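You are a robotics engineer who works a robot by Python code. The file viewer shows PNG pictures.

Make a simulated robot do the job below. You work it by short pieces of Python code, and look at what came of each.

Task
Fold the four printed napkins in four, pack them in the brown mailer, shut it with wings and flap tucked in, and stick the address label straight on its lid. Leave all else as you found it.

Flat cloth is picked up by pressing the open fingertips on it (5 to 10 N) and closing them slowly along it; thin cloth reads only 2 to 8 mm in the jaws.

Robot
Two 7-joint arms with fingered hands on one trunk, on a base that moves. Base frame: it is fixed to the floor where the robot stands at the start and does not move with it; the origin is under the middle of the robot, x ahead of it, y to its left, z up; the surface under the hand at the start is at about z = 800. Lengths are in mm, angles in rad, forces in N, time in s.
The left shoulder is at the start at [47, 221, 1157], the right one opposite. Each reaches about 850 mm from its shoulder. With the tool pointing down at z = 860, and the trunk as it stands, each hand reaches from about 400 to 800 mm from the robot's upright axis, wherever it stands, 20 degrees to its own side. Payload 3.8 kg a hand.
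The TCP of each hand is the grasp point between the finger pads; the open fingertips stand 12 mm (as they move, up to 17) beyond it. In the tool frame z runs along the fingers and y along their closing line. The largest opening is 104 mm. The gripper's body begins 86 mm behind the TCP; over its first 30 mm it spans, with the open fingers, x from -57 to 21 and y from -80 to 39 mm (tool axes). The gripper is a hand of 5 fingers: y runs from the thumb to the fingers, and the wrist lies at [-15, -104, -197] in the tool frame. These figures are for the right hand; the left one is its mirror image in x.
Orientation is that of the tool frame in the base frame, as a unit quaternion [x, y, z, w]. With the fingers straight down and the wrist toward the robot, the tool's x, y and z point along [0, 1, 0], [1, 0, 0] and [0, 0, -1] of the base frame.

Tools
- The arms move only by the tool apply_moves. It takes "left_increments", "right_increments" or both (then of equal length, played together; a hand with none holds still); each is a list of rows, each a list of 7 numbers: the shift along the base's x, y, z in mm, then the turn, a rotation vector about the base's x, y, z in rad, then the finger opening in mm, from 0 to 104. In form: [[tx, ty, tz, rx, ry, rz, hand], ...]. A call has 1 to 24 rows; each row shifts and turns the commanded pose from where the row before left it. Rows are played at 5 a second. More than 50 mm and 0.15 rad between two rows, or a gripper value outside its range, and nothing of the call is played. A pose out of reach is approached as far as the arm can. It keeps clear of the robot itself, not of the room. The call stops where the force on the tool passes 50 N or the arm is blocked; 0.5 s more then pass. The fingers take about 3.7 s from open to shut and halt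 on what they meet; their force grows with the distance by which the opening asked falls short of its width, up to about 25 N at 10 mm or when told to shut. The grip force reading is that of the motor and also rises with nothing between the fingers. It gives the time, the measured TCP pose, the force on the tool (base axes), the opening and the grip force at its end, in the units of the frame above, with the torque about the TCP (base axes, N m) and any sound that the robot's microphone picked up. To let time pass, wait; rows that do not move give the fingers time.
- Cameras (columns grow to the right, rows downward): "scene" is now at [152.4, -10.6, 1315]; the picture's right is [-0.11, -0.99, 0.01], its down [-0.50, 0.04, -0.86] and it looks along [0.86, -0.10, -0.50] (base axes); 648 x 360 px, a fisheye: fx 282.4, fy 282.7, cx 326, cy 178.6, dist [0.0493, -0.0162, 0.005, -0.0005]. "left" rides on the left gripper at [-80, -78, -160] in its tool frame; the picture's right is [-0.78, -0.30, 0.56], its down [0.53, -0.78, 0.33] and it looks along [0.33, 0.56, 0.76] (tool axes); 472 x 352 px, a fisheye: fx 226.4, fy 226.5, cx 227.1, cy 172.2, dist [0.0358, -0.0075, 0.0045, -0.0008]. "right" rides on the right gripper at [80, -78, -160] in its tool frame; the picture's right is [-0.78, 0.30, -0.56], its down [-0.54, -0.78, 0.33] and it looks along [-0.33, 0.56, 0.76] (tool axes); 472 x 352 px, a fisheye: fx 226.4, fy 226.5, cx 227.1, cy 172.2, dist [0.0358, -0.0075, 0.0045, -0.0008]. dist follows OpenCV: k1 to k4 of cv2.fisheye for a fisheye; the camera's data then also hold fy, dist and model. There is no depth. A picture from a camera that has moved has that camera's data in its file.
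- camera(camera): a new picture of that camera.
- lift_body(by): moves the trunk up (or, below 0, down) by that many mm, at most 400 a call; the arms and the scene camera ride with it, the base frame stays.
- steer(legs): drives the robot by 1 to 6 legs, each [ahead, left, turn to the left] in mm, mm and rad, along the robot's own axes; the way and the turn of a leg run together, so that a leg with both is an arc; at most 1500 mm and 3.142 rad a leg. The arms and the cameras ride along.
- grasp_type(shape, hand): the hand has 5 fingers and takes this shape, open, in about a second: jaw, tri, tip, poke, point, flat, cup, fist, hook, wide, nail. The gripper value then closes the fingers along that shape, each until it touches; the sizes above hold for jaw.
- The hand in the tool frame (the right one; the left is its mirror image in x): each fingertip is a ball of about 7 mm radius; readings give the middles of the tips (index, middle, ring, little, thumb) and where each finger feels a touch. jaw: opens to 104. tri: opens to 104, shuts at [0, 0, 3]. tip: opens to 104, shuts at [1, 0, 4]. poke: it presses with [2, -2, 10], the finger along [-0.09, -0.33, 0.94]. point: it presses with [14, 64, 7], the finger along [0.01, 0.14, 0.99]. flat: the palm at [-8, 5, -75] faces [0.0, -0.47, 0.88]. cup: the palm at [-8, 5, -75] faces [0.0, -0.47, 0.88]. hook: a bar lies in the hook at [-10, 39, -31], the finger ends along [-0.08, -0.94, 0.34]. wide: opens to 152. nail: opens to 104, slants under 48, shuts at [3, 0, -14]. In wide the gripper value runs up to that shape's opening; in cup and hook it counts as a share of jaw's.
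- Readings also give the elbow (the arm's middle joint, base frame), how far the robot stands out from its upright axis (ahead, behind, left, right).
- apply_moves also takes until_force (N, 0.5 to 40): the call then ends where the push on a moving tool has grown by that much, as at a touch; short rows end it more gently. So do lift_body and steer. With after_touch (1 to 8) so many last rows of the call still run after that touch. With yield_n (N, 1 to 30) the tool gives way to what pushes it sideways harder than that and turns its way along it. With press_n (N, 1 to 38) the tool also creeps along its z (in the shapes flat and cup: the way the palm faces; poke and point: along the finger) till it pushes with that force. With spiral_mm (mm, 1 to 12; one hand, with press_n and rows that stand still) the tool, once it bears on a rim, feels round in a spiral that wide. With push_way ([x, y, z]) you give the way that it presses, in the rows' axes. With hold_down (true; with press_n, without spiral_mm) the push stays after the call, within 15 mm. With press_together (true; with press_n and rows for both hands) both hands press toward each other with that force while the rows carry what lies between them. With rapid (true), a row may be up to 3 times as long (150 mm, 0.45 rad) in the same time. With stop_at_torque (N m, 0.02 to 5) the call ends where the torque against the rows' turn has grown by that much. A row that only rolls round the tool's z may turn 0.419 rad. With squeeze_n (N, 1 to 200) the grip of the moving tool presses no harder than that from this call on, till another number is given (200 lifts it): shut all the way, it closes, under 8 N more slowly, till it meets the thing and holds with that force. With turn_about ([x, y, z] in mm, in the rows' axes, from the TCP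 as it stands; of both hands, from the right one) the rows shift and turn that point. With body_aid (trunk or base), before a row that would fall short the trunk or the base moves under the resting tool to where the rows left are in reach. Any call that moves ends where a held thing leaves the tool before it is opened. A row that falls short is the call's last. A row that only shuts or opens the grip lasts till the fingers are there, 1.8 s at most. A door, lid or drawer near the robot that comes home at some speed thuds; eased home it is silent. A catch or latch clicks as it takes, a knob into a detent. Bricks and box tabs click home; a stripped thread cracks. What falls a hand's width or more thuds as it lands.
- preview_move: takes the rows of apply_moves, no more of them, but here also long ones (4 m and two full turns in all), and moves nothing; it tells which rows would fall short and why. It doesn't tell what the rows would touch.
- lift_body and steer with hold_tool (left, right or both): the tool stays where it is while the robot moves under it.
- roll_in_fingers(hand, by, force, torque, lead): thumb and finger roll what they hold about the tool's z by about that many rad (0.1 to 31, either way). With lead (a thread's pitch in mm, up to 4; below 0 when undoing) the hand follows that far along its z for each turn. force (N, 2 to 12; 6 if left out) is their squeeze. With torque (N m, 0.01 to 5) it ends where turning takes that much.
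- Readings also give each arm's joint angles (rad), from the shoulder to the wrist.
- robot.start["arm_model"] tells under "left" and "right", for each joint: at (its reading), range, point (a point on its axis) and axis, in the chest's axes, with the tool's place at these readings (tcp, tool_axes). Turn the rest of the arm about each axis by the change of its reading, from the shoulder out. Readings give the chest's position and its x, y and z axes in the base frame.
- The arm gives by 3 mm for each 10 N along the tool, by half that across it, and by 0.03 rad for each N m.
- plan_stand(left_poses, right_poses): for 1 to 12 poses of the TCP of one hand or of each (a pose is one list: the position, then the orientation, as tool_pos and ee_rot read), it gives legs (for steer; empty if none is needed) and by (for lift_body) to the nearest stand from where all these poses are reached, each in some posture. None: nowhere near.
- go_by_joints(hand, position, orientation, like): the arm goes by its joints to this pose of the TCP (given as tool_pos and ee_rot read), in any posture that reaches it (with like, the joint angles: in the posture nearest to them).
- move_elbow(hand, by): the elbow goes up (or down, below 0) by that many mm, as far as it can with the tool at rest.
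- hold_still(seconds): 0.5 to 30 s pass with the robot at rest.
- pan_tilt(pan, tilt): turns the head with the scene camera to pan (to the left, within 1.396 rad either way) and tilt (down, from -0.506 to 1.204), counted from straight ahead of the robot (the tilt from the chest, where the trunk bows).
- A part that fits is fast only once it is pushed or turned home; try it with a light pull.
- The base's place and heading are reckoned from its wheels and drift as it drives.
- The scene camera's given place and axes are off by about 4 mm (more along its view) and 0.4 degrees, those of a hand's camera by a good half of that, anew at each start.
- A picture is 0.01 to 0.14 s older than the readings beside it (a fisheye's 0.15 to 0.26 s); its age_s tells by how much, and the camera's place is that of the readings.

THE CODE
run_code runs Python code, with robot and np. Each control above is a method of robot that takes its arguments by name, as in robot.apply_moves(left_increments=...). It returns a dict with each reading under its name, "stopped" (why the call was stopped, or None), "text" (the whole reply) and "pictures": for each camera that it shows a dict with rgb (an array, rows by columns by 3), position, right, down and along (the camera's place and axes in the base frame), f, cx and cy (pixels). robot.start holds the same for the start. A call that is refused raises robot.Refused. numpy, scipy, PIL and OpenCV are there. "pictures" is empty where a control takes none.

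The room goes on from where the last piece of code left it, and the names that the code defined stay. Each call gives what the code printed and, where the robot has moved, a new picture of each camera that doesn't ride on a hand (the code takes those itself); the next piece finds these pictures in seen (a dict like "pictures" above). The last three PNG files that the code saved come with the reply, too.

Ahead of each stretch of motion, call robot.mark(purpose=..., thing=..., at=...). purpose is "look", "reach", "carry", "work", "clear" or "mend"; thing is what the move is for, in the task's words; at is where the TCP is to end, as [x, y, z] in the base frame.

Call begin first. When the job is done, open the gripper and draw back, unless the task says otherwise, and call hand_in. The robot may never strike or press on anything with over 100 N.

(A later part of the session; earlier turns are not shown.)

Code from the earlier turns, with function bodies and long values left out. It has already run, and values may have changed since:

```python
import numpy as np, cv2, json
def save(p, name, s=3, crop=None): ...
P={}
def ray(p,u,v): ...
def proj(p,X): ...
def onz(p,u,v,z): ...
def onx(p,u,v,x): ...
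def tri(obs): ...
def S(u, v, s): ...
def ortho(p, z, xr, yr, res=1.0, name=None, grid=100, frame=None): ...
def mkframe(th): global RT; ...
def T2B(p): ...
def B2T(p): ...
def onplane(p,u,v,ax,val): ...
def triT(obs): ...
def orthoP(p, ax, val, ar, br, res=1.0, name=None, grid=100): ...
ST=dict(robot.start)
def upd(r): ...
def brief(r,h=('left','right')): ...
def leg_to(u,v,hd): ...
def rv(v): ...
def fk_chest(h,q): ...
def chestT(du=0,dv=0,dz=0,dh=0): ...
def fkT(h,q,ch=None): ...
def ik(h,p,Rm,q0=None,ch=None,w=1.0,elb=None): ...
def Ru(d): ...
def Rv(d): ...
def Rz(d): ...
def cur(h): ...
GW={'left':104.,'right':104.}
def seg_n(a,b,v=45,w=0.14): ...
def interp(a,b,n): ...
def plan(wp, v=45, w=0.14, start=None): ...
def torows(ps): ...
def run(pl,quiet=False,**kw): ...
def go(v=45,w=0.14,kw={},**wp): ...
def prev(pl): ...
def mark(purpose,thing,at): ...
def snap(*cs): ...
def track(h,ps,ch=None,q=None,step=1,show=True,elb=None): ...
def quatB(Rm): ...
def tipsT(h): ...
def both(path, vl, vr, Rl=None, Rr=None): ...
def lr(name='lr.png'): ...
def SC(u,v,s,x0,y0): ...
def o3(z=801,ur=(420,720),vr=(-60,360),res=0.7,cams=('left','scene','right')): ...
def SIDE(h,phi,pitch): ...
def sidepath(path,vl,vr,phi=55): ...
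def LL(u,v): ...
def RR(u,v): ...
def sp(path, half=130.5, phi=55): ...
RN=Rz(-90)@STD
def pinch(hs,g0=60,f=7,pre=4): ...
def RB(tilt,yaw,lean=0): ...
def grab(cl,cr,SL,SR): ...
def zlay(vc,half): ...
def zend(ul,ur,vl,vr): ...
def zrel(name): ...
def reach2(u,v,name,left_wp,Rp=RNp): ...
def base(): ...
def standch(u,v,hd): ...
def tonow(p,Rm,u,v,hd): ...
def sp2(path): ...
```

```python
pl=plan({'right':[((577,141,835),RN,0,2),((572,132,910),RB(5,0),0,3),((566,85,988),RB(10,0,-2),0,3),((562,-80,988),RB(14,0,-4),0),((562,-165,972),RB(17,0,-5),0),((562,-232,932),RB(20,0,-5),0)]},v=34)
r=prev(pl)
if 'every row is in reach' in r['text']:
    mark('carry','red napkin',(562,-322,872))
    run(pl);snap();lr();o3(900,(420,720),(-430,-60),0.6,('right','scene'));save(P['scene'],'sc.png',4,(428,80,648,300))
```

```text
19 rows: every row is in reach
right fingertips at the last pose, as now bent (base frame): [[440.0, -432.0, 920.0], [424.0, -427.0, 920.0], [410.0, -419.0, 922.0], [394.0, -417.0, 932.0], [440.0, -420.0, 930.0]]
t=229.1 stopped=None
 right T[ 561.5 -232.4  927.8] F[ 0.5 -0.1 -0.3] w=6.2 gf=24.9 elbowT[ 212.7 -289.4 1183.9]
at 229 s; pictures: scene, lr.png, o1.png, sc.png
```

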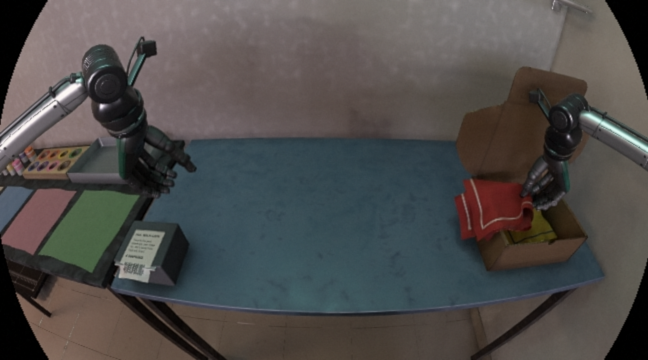

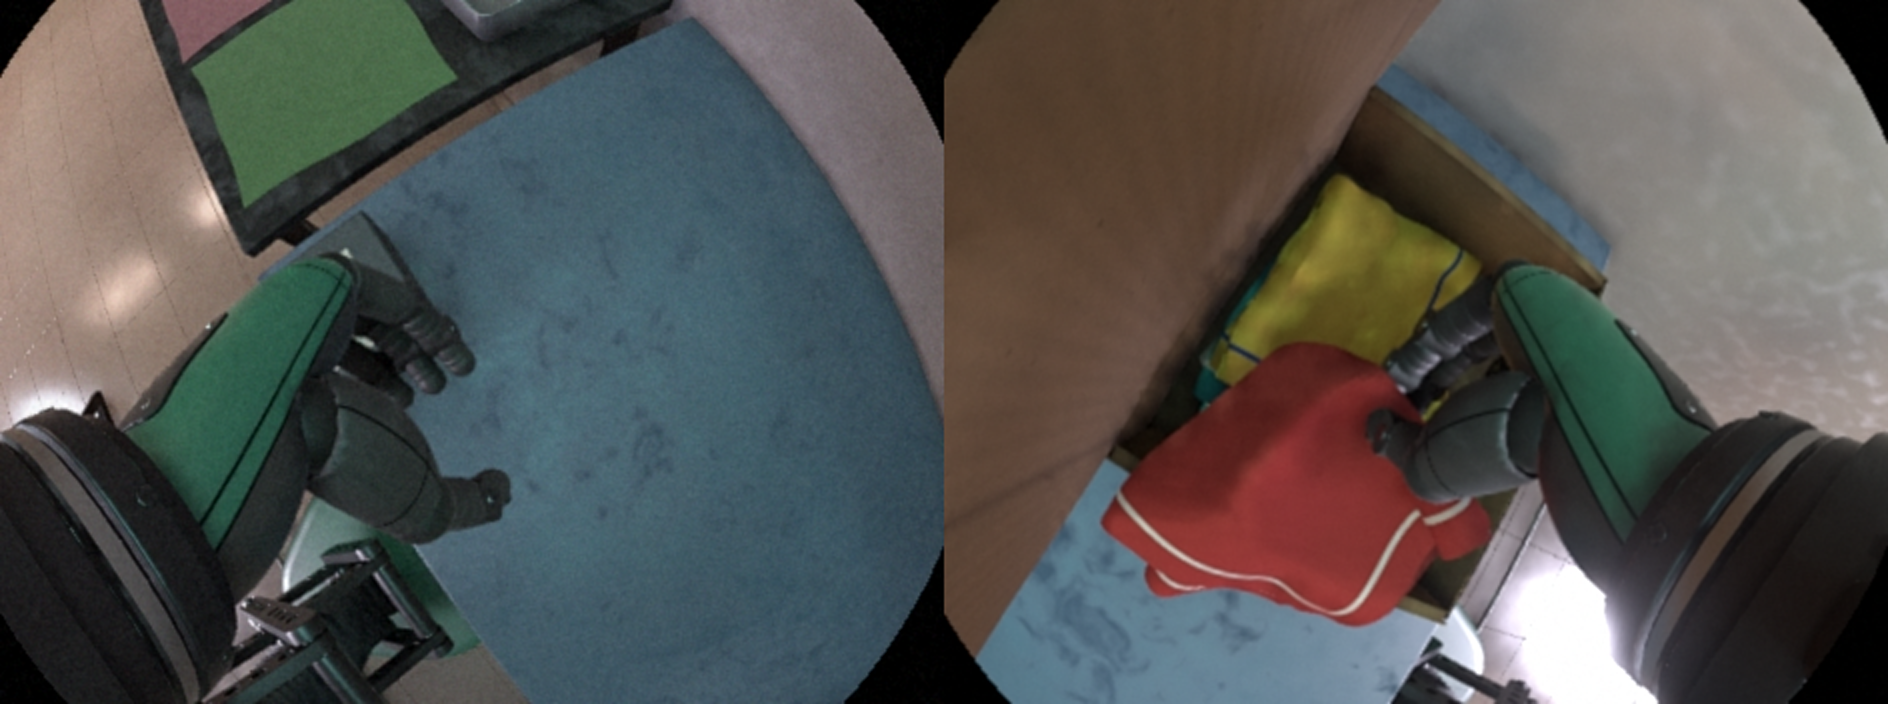

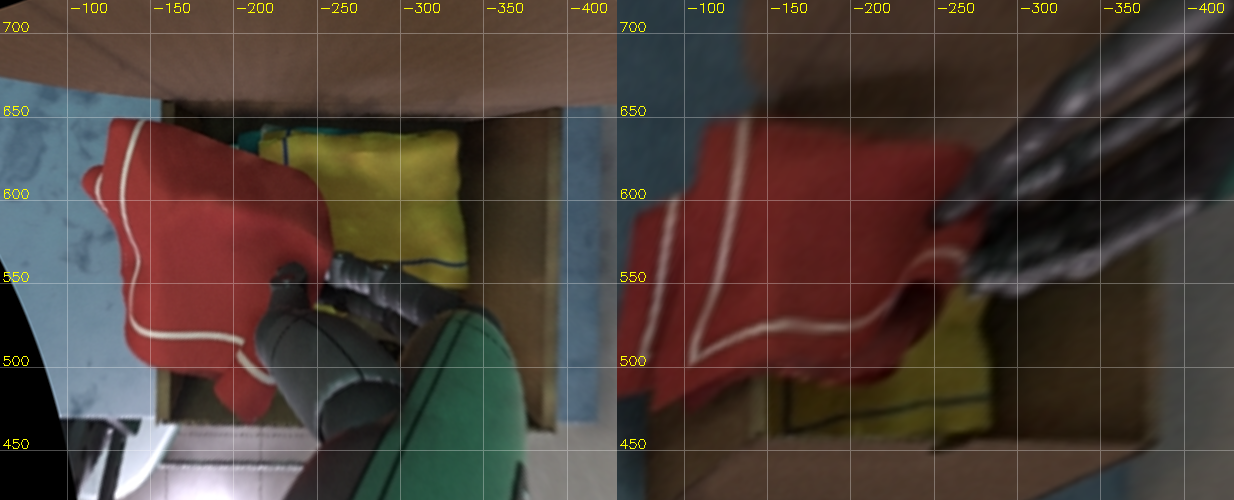

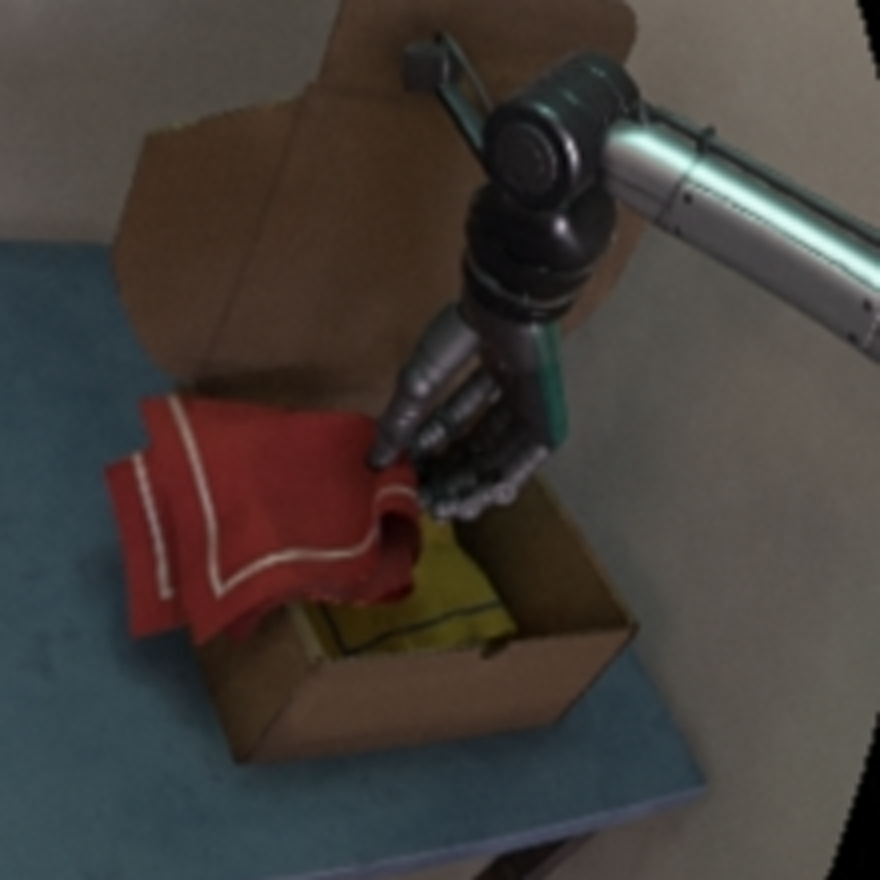

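```python
SS=lambda u,v:(P['scene'],*SC(u,v,4,428,80))
for n,a,b in [('top far corner',(1102,520),(143,398)),('top line far',(1120,497),(172,396)),('top line near corner',(1347,613),(220,592)),('low far corner',(1146,575),(105,465)),('line at fold near',(1418,513),(385,492)),('thumb',(1378,435),(378,458))]:
    print(n,triT([RR(*a),SS(*b)]))
print(B2T(P['right']['position']))
```

```text
top far corner (array([ 652.3, -123.6,  892.3]), array([3.5, 3.5]))
top line far (array([ 649. , -140.3,  896.9]), array([3.5, 3.5]))
top line near corner (array([ 516.5, -128.3,  878.3]), array([7.3, 7.3]))
low far corner (array([621.6, -96.7, 867.4]), array([4.7, 4.7]))
line at fold near (array([ 533.1, -206.8,  935.5]), array([0.1, 0.1]))
thumb (array([ 564.8, -226.9,  928.3]), array([1.8, 1.8]))
[ 626.3 -215.6 1111.1]
at 229 s; pictures: none, as the robot has not moved
```

```python
pl=plan({'right':[((565,-258,924),RB(18,0,-5),0),((566,-296,900),RB(14,0,-5),0),((566,-322,880),RB(9,0,-5),0)]},v=22)
r=prev(pl)
if 'every row is in reach' in r['text']:
    run(pl);snap();lr();o3(860,(420,720),(-430,-60),0.6,('right','scene'));save(P['scene'],'sc.png',4,(428,80,648,300))
```

```text
7 rows: every row is in reach
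right fingertips at the last pose, as now bent (base frame): [[411.0, -519.0, 875.0], [398.0, -513.0, 873.0], [383.0, -501.0, 877.0], [366.0, -499.0, 887.0], [412.0, -505.0, 880.0]]
t=231.4 stopped=None
 right T[ 566.5 -321.8  880.3] F[ 0.2  0.2 -0.3] w=6.2 gf=25.3 elbowT[ 215.9 -289.4 1173. ]
at 232 s; pictures: scene, lr.png, o1.png, sc.png
```

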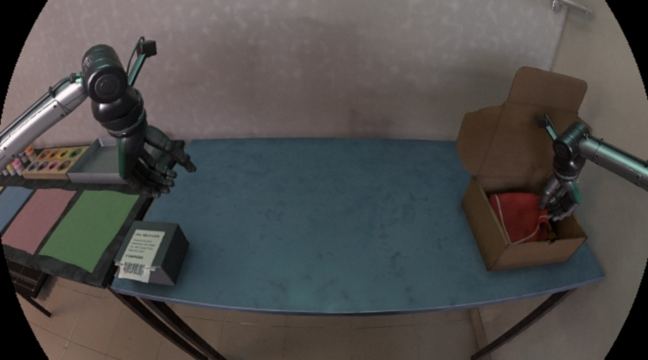

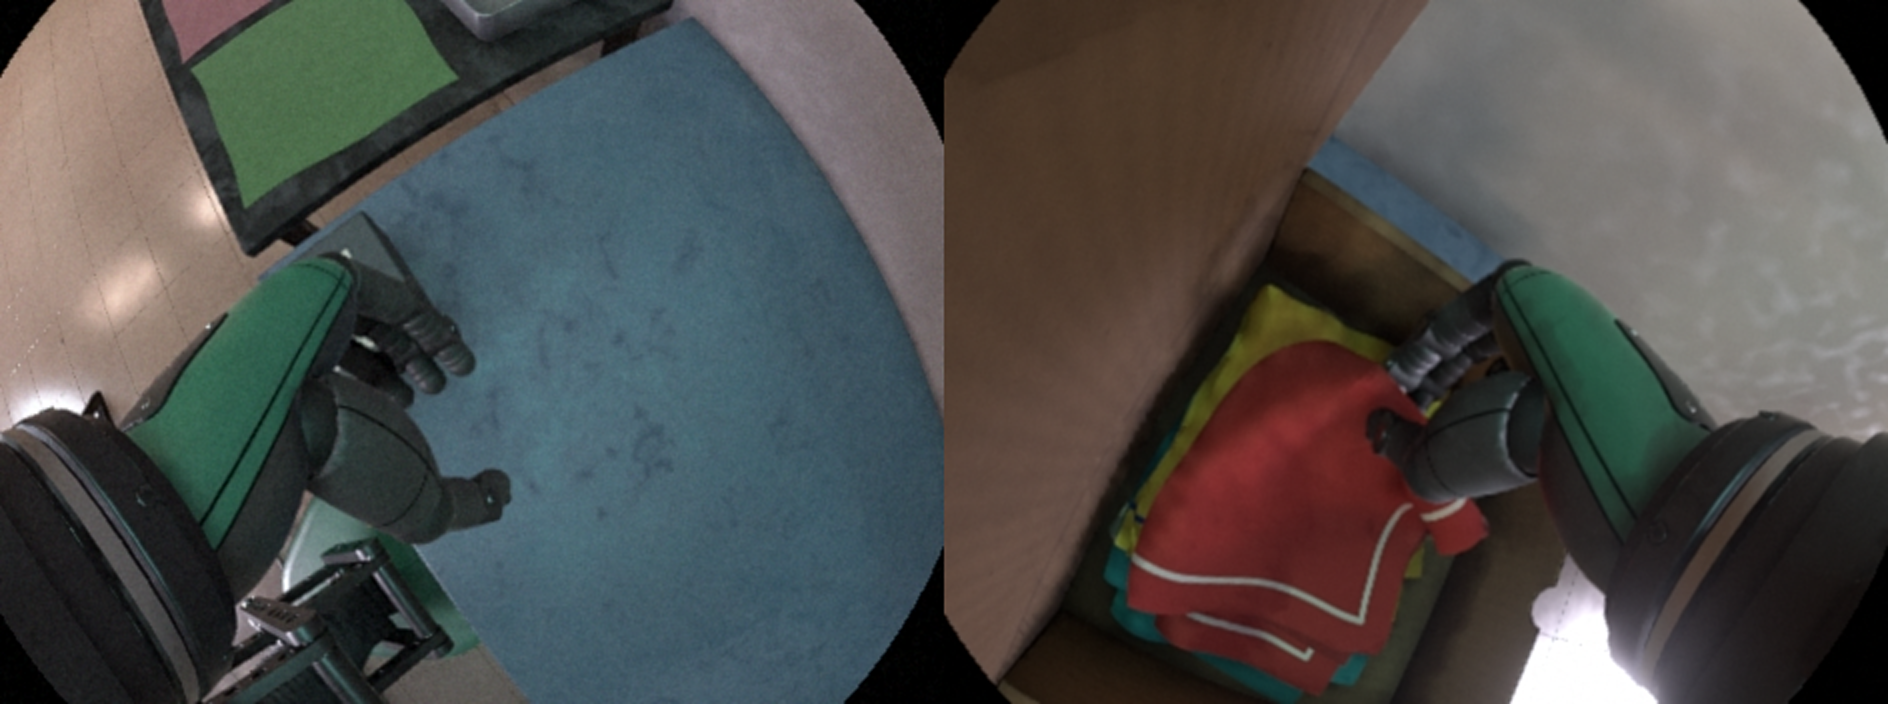

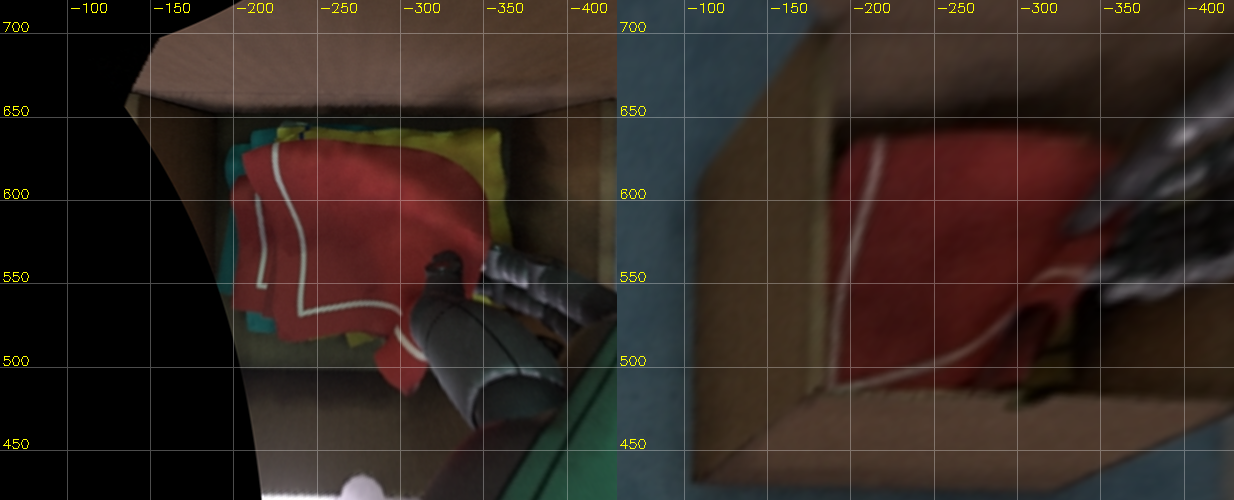

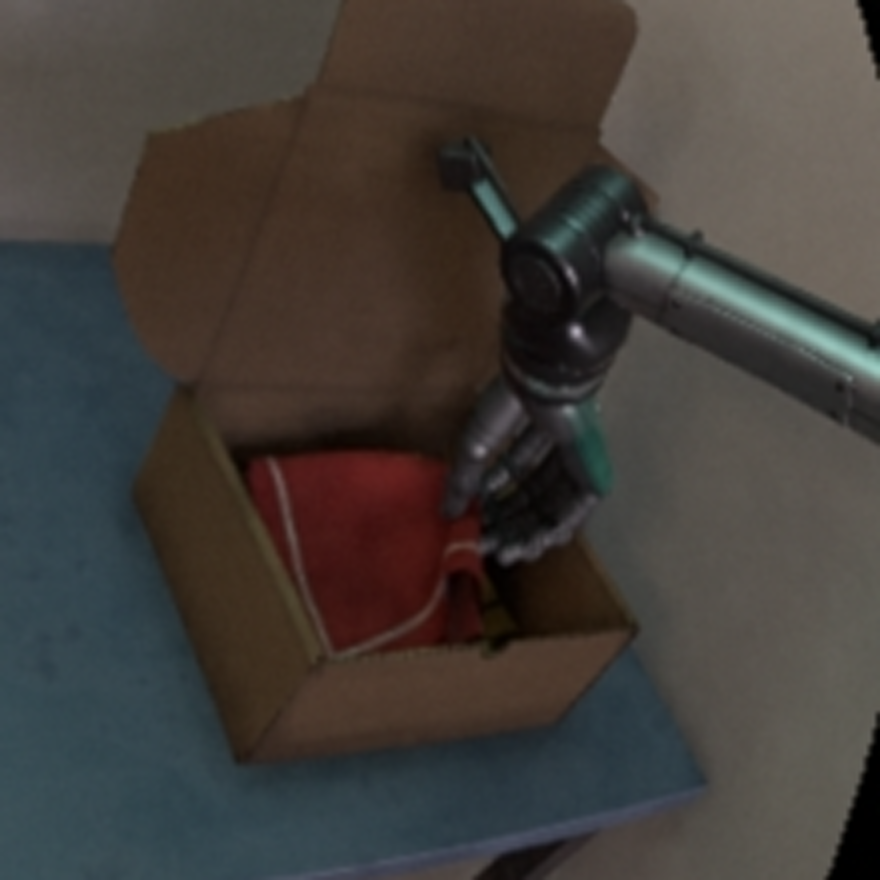

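```python
pl=plan({'right':[((566,-323,868),RB(7,0,-5),0,2)]},v=22)
run(pl,quiet=True)
mark('clear','red napkin',(560,-305,950))
pl=plan({'right':[((566,-322,869),RB(7,0,-5),14,2),((566,-319,878),RB(7,0,-5),28,3),((564,-314,905),RB(7,0,-5),30,2),((560,-305,950),RB(7,0,-5),30,2)]},v=25)
run(pl);snap();lr();o3(850,(420,720),(-430,-60),0.6,('right','scene'));save(P['scene'],'sc.png',4,(428,80,648,300))
```

```text
t=235.3 stopped=None
 right T[ 560.1 -305.3  950.3] F[-0.1 -0.1 -0.2] w=29.1 gf=0.0 elbowT[ 204.3 -292.8 1188. ]
at 235 s; pictures: scene, lr.png, o1.png, sc.png
```

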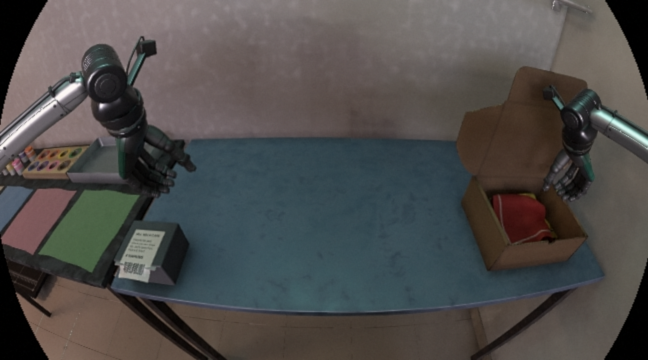

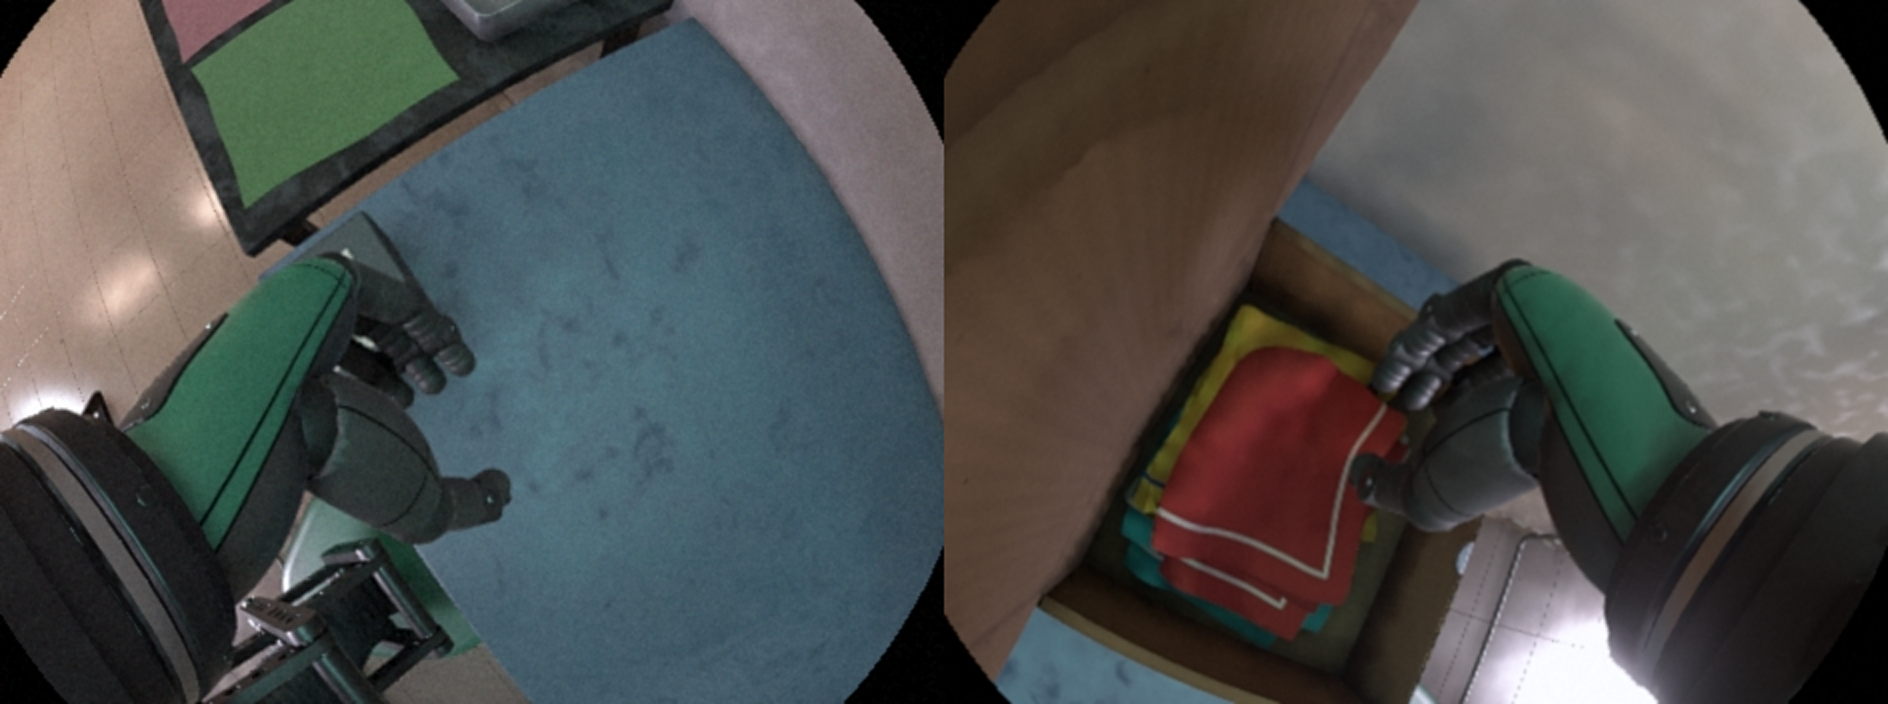

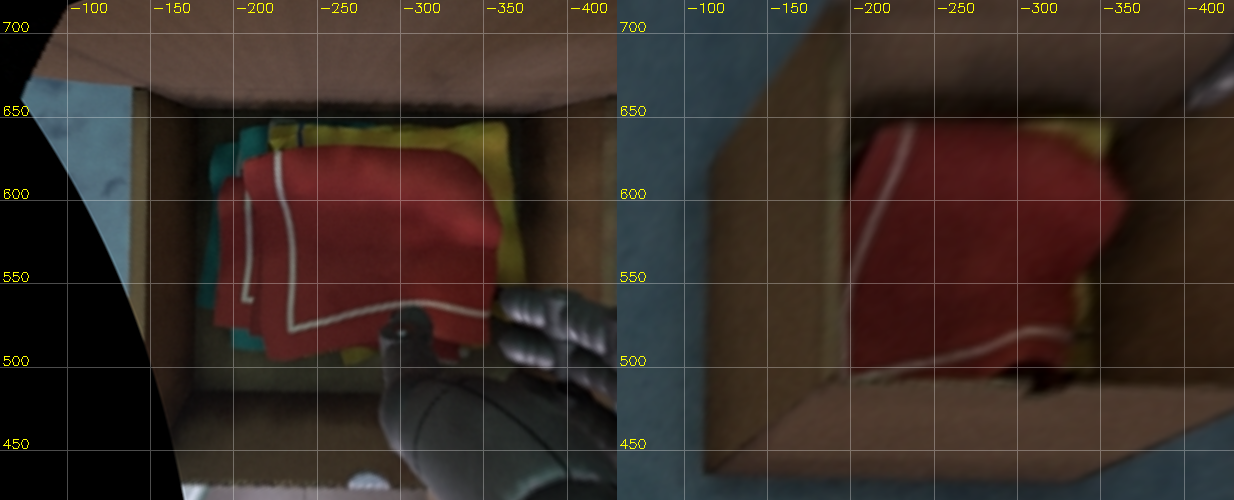

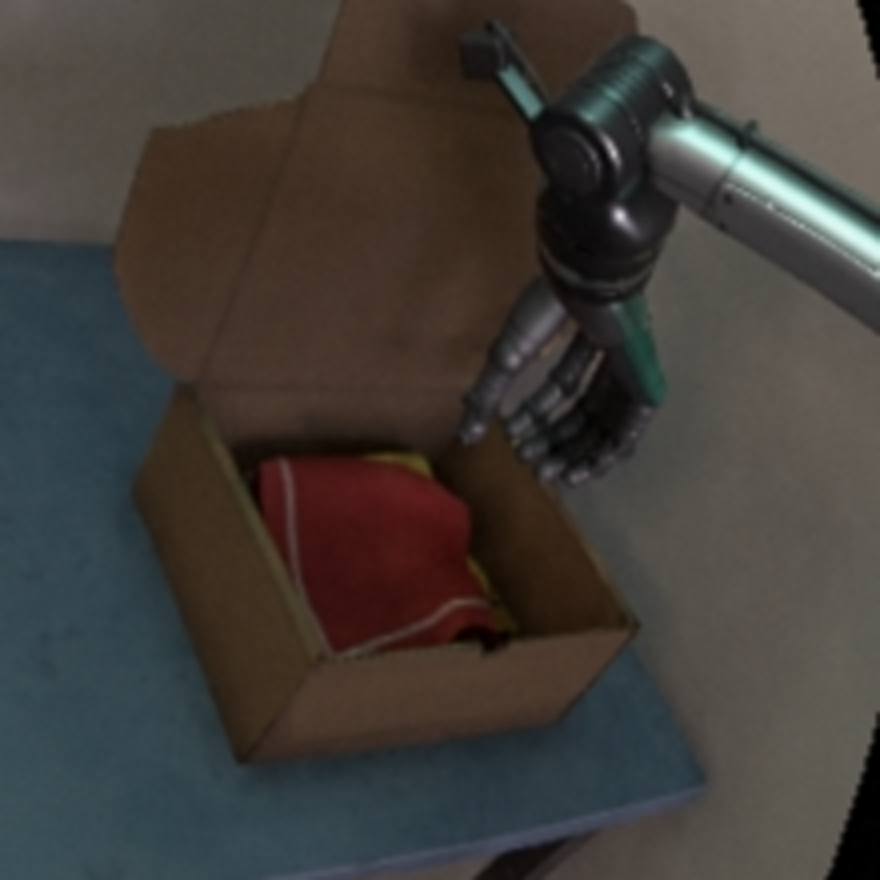

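```python
mark('reach','red napkin',(558,-264,850))
R1=RB(0,0,-5)
go(v=30,right=[((558,-264,885),R1,12,3)],kw=dict(quiet=True))
r=run(plan({'right':[((558,-264,835),R1,12)]},v=5),until_force=1.5)
snap();lr();o3(845,(420,720),(-430,-60),0.6,('right','scene'))
```

```text
t=238.8 stopped=None
 right T[ 558.3 -263.6  835.5] F[-0.2  0.2  0.2] w=12.2 gf=0.1 elbowT[ 245.9 -273.1 1161. ]
at 239 s; pictures: scene, lr.png, o1.png
```

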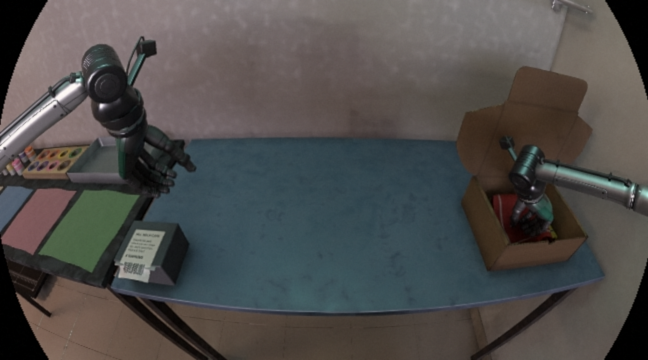

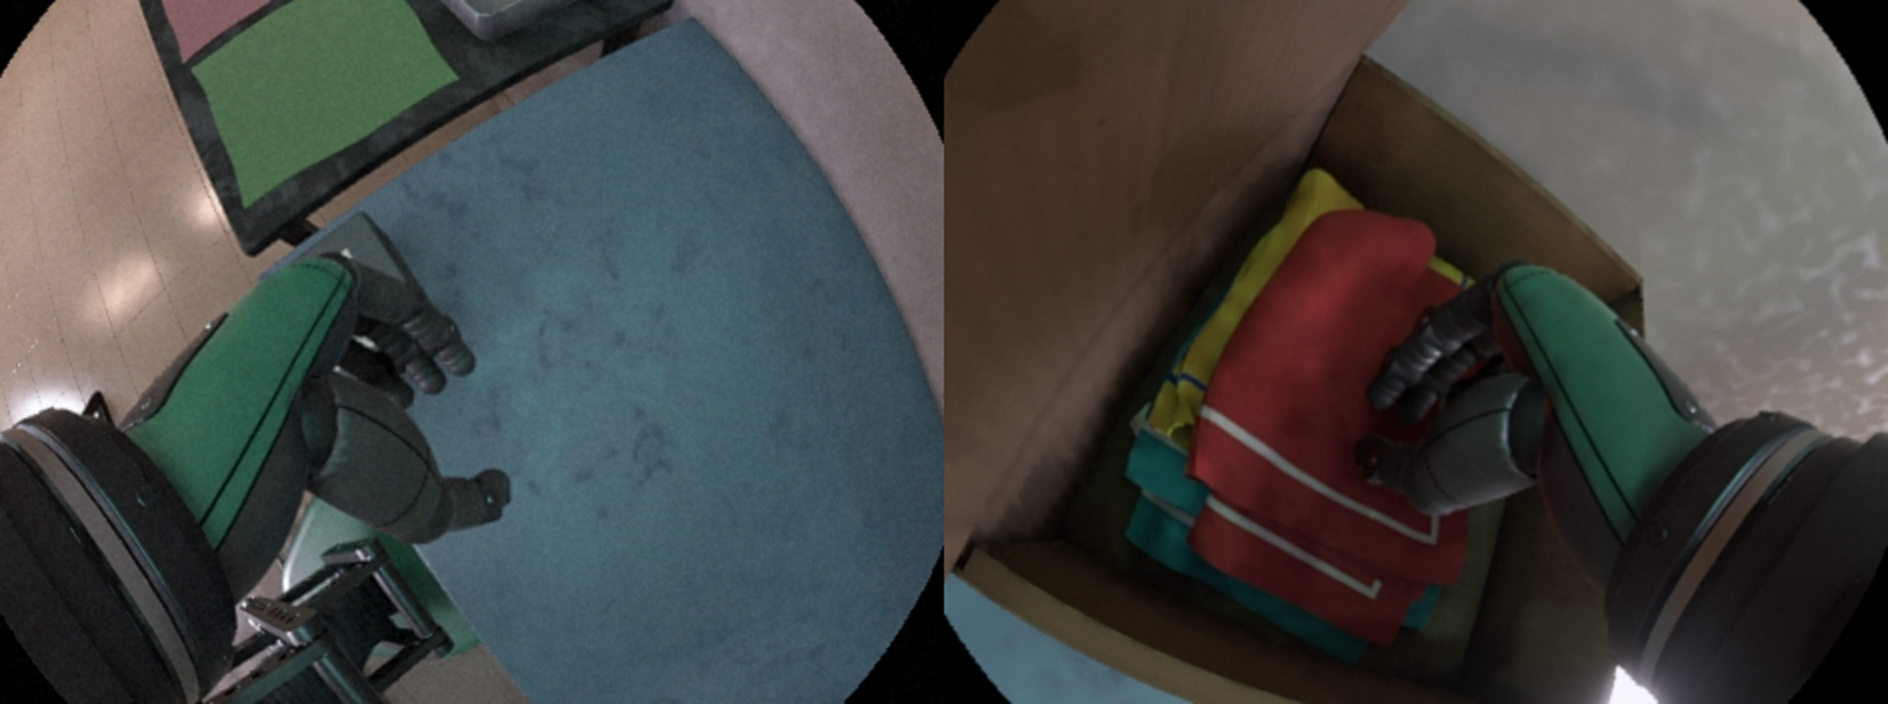

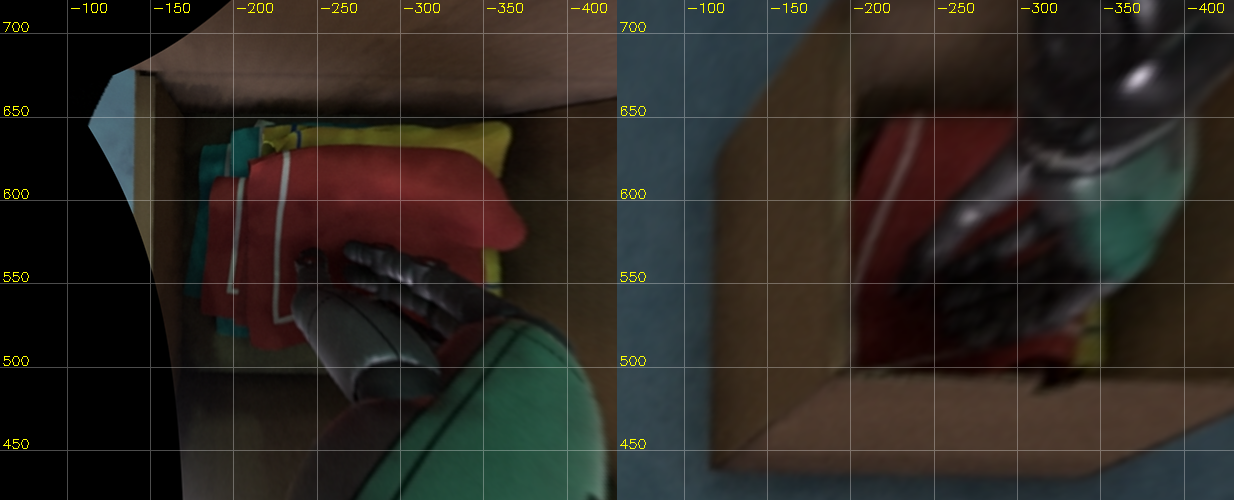

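```python
r=run(plan({'right':[((558,-264,820),R1,12)]},v=2.5),until_force=1.2)
p0=cur('right')[0]
mark('work','red napkin',(p0[0]+4,p0[1]+26,p0[2]))
go(v=7,right=[((p0[0]+4,p0[1]+26,p0[2]+0.5),R1,12)])
snap();lr();o3(830,(420,720),(-430,-60),0.6,('right','scene'))
```

```text
t=240.6 stopped=stopped in row 7 (right hand): the force on the tool changed by as much as was asked; the commanded pose now lies on the row's line, as far along as the tool got
 right T[ 557.7 -263.6  825.2] F[0.3 0.1 0.6] w=12.2 gf=0.1 elbowT[ 247.9 -272.7 1157.1]
t=241.9 stopped=None
 right T[ 561.6 -238.   825.7] F[-0.4 -0.4  0.5] w=13.0 gf=0.1 elbowT[ 260.  -264.6 1156.1]
at 242 s; pictures: scene, lr.png, o1.png
```

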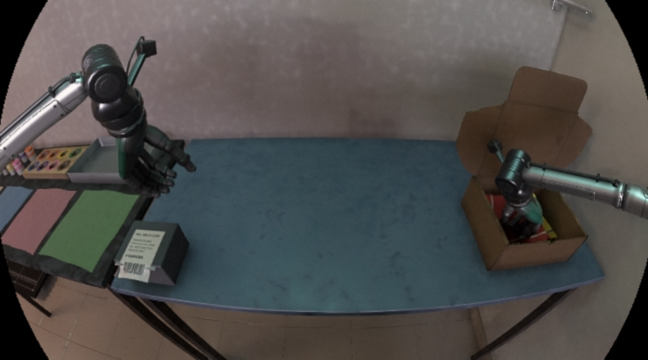

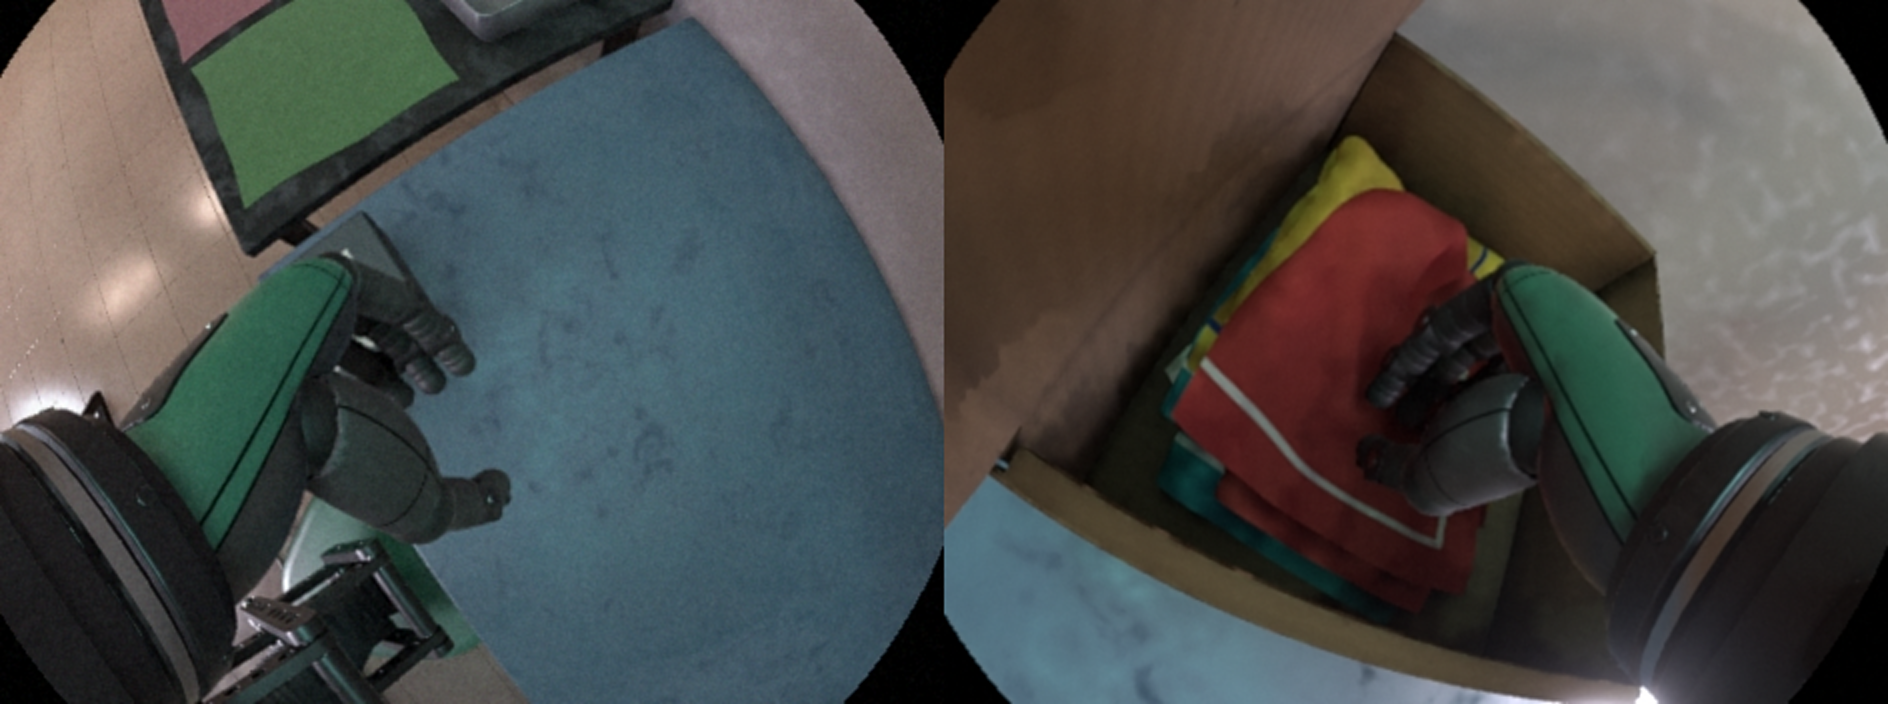

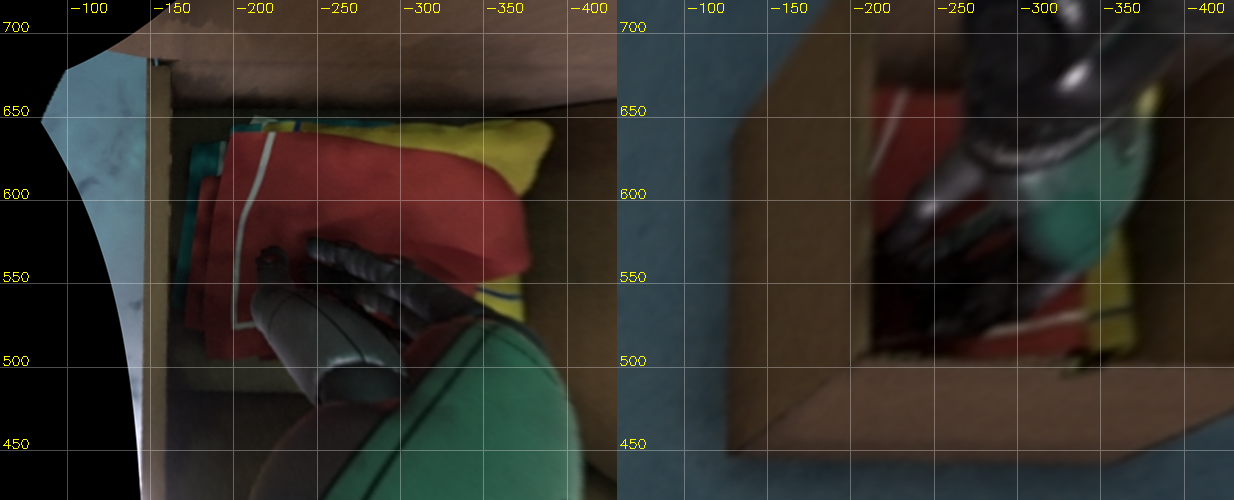

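```python
BX=dict(uh=662.,zh=895.,vc=200.,hw=108.5,L=195.,yaw=0.)
def bxp(x):  # box-local (rel. to hinge centre) -> table
    return np.array([BX['uh'],BX['vc'],BX['zh']])+Rz(BX['yaw'])@np.asarray(x,float)
def lidax(th):
    t=np.radians(th);return np.array([-np.cos(t),0,np.sin(t)]),np.array([-np.sin(t),0,-np.cos(t)])
def wingax(h,th,ph):
    s=1 if h=='left' else -1;e1,n=lidax(th);ev=np.array([0,s,0.]);f=np.radians(ph)
    return e1,np.cos(f)*ev+np.sin(f)*n,-np.cos(f)*n+np.sin(f)*ev,ev
def wingpt(h,th,ph,hh,r,off=0):
    e1,d,m,ev=wingax(h,th,ph);return bxp(hh*e1+BX['hw']*ev+r*d+off*m)
def wingR(h,th,ph,lam,tau=0):
    e1,d,m,ev=wingax(h,th,ph);l,t=np.radians([lam,tau])
    z0=-(np.cos(l)*e1+np.sin(l)*d);z=np.cos(t)*z0-np.sin(t)*m;y=np.cos(t)*m+np.sin(t)*z0
    return Rz(BX['yaw'])@np.stack([np.cross(y,z),y,z],1)
for lam in (35,50,65):
    print('lam',lam)
    for h in ('left','right'):
        ps=[(wingpt(h,th,ph,145,68),wingR(h,th,ph,lam,3)) for th,ph in [(92,0),(92,15),(92,30),(92,45),(92,60),(92,78),(92,95),(78,95),(64,95),(50,95)]]
        q0=np.array(ST[h+'_joint angles']) if h=='left' else np.array([1.5,1.0,-1.2,1.8,1.2,-1.5,1.5])
        print(h);track(h,ps,q=q0,step=3)
print(ST['trunk travel left (down, up)'])
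```

```text
lam 35
left
0 [ 667.1  376.5 1039.9] q [1.52, 0.94, -1.17, 1.49, 1.61, -1.02, 0.69] e 0.0 0.00 elb [ 286.1  637.9 1128.2] wr [ 578.6  504.9 1200.4]
3 [ 619.   356.6 1041.6] q [1.55, 0.96, -1.24, 2.02, 0.87, -1.43, 1.99] e 0.0 0.00 elb [ 281.   642.8 1132.6] wr [ 467.3  381.  1204.2]
6 [ 599.4  302.6 1042.3] q [1.97, 0.4, -1.72, 1.7, 1.16, -1.98, 2.97] e 2.6 0.02 elb [ 364.2  505.1 1222.8] wr [ 488.2  200.5 1206. ]
9 [516.9 302.6 962.5] q [0.35, 0.21, -0.92, 2.13, -1.08, -1.83, 2.58] e 0.0 0.00 elb [171.6 457.7 873.3] wr [ 324.1  197.8 1006. ]
right
0 [ 667.1   23.5 1039.9] q [1.39, 0.89, -0.99, 1.5, 1.51, -1.1, 0.7] e 0.0 0.00 elb [ 291.  -234.5 1106. ] wr [ 578.6 -104.9 1200.3]
3 [ 619.    43.4 1041.6] q [1.39, 0.91, -1.06, 2.02, 0.8, -1.5, 1.94] e 0.0 0.00 elb [ 286.9 -238.  1105. ] wr [ 467.3   19.  1204.2]
6 [ 599.4   97.4 1042.3] q [1.97, 0.38, -1.72, 1.69, 1.16, -1.98, 2.97] e 3.0 0.03 elb [ 365.5 -105.7 1223.3] wr [ 488.7  199.2 1206.2]
9 [516.9  97.4 962.5] q [0.35, 0.2, -0.93, 2.12, -1.09, -1.84, 2.58] e 0.0 0.00 elb [172.5 -58.1 873.1] wr [ 324.1  202.3 1005.9]
lam 50
left
0 [ 667.1  376.5 1039.9] q [1.31, 0.96, -0.99, 1.47, 1.79, -0.92, 0.6] e 0.0 0.00 elb [ 271.5  644.3 1096.2] wr [ 577.3  541.2 1161.8]
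3 [ 619.   356.6 1041.6] q [1.22, 1.06, -0.99, 2.15, 0.66, -1.23, 2.12] e 0.0 0.00 elb [ 245.7  661.  1089.9] wr [ 440.3  406.7 1166.6]
6 [ 599.4  302.6 1042.3] q [1.8, 0.51, -1.6, 1.87, 0.79, -1.98, 2.97] e 15.3 0.13 elb [ 360.7  535.4 1177.9] wr [ 457.2  220.5 1177.4]
9 [516.9 302.6 962.5] q [0.5, 0.36, -1.14, 2.03, -1.13, -1.9, 2.92] e 0.0 0.00 elb [205.1 497.  893.7] wr [321.1 194.6 953.2]
right
0 [ 667.1   23.5 1039.9] q [1.2, 0.91, -0.82, 1.48, 1.69, -0.98, 0.62] e 0.0 0.00 elb [ 275.  -240.2 1076.7] wr [ 577.3 -141.2 1161.8]
3 [ 619.    43.4 1041.6] q [1.07, 0.99, -0.83, 2.15, 0.62, -1.29, 2.05] e 0.0 0.00 elb [ 249.6 -254.5 1063.5] wr [ 440.3   -6.6 1166.5]
6 [ 599.4   97.4 1042.3] q [1.8, 0.5, -1.6, 1.86, 0.79, -1.98, 2.97] e 15.9 0.13 elb [ 362.4 -136.2 1178.5] wr [ 457.7  179.  1177.7]
9 [516.9  97.4 962.5] q [0.5, 0.35, -1.14, 2.02, -1.13, -1.91, 2.92] e 0.0 0.00 elb [205.8 -97.  892.7] wr [321.2 205.4 953.1]
lam 65
left
0 [ 667.1  376.5 1039.9] q [1.04, 0.9, -0.71, 1.43, 1.93, -0.88, 0.49] e 0.0 0.00 elb [ 260.4  636.7 1050.9] wr [ 575.6  566.3 1115.2]
3 [ 619.   356.6 1041.6] q [0.64, 0.93, -0.5, 2.22, 0.38, -1.07, 2.11] e 0.0 0.00 elb [ 205.7  644.6 1003.7] wr [ 420.9  424.4 1120.5]
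6 [ 599.4  302.6 1042.3] q [0.74, 0.05, -0.75, 1.94, -0.82, -1.98, 2.22] e 0.0 0.00 elb [275.7 413.1 924.1] wr [ 421.   192.4 1120.5]
9 [516.9 302.6 962.5] q [0.16, 0.15, -0.85, 1.95, -1.57, -1.53, 2.97] e 9.4 0.10 elb [120.  439.7 861.7] wr [327.1 191.6 925. ]
right
0 [ 667.1   23.5 1039.9] q [0.98, 0.84, -0.58, 1.44, 1.83, -0.93, 0.53] e 0.0 0.00 elb [ 262.9 -230.8 1034.5] wr [ 575.6 -166.3 1115.1]
3 [ 619.    43.4 1041.6] q [0.57, 0.8, -0.4, 2.22, 0.35, -1.12, 1.99] e 0.0 0.00 elb [ 205.8 -225.7  973.3] wr [ 420.9  -24.4 1120.4]
6 [ 599.4   97.4 1042.3] q [0.74, 0.04, -0.76, 1.93, -0.83, -1.98, 2.22] e 0.0 0.00 elb [275.9 -13.5 924.3] wr [ 421.   207.6 1120.4]
9 [516.9  97.4 962.5] q [0.17, 0.14, -0.86, 1.94, -1.57, -1.55, 2.97] e 9.3 0.10 elb [123.5 -42.8 862.1] wr [327.1 208.3 924.6]
[-231.0, 225.0]
at 242 s; pictures: none, as the robot has not moved
```

```python
R2=RB(0,0,-10)
pl=plan({'right':[((562,-240,850),R1,12,2),((565,-262,900),R2,20,2),((574,-335,925),R2,32),((578,-391,915),R2,38)]},v=30)
r=prev(pl)
if 'every row is in reach' in r['text']:
    mark('reach','mailer',(578,-391,872))
    run(pl);snap();lr();o3(894,(420,720),(-480,-110),0.6,('right','scene'));save(P['scene'],'sc.png',4,(428,80,648,300))
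```

```text
9 rows: every row is in reach
right fingertips at the last pose, as now bent (base frame): [[398.0, -589.0, 911.0], [383.0, -583.0, 908.0], [366.0, -576.0, 909.0], [350.0, -572.0, 919.0], [402.0, -561.0, 911.0]]
t=244.2 stopped=None
 right T[ 578.6 -391.   914.2] F[-0.1  0.2  0.2] w=37.4 gf=0.1 elbowT[ 207.9 -293.3 1168.1]
at 244 s; pictures: scene, lr.png, o1.png, sc.png
```

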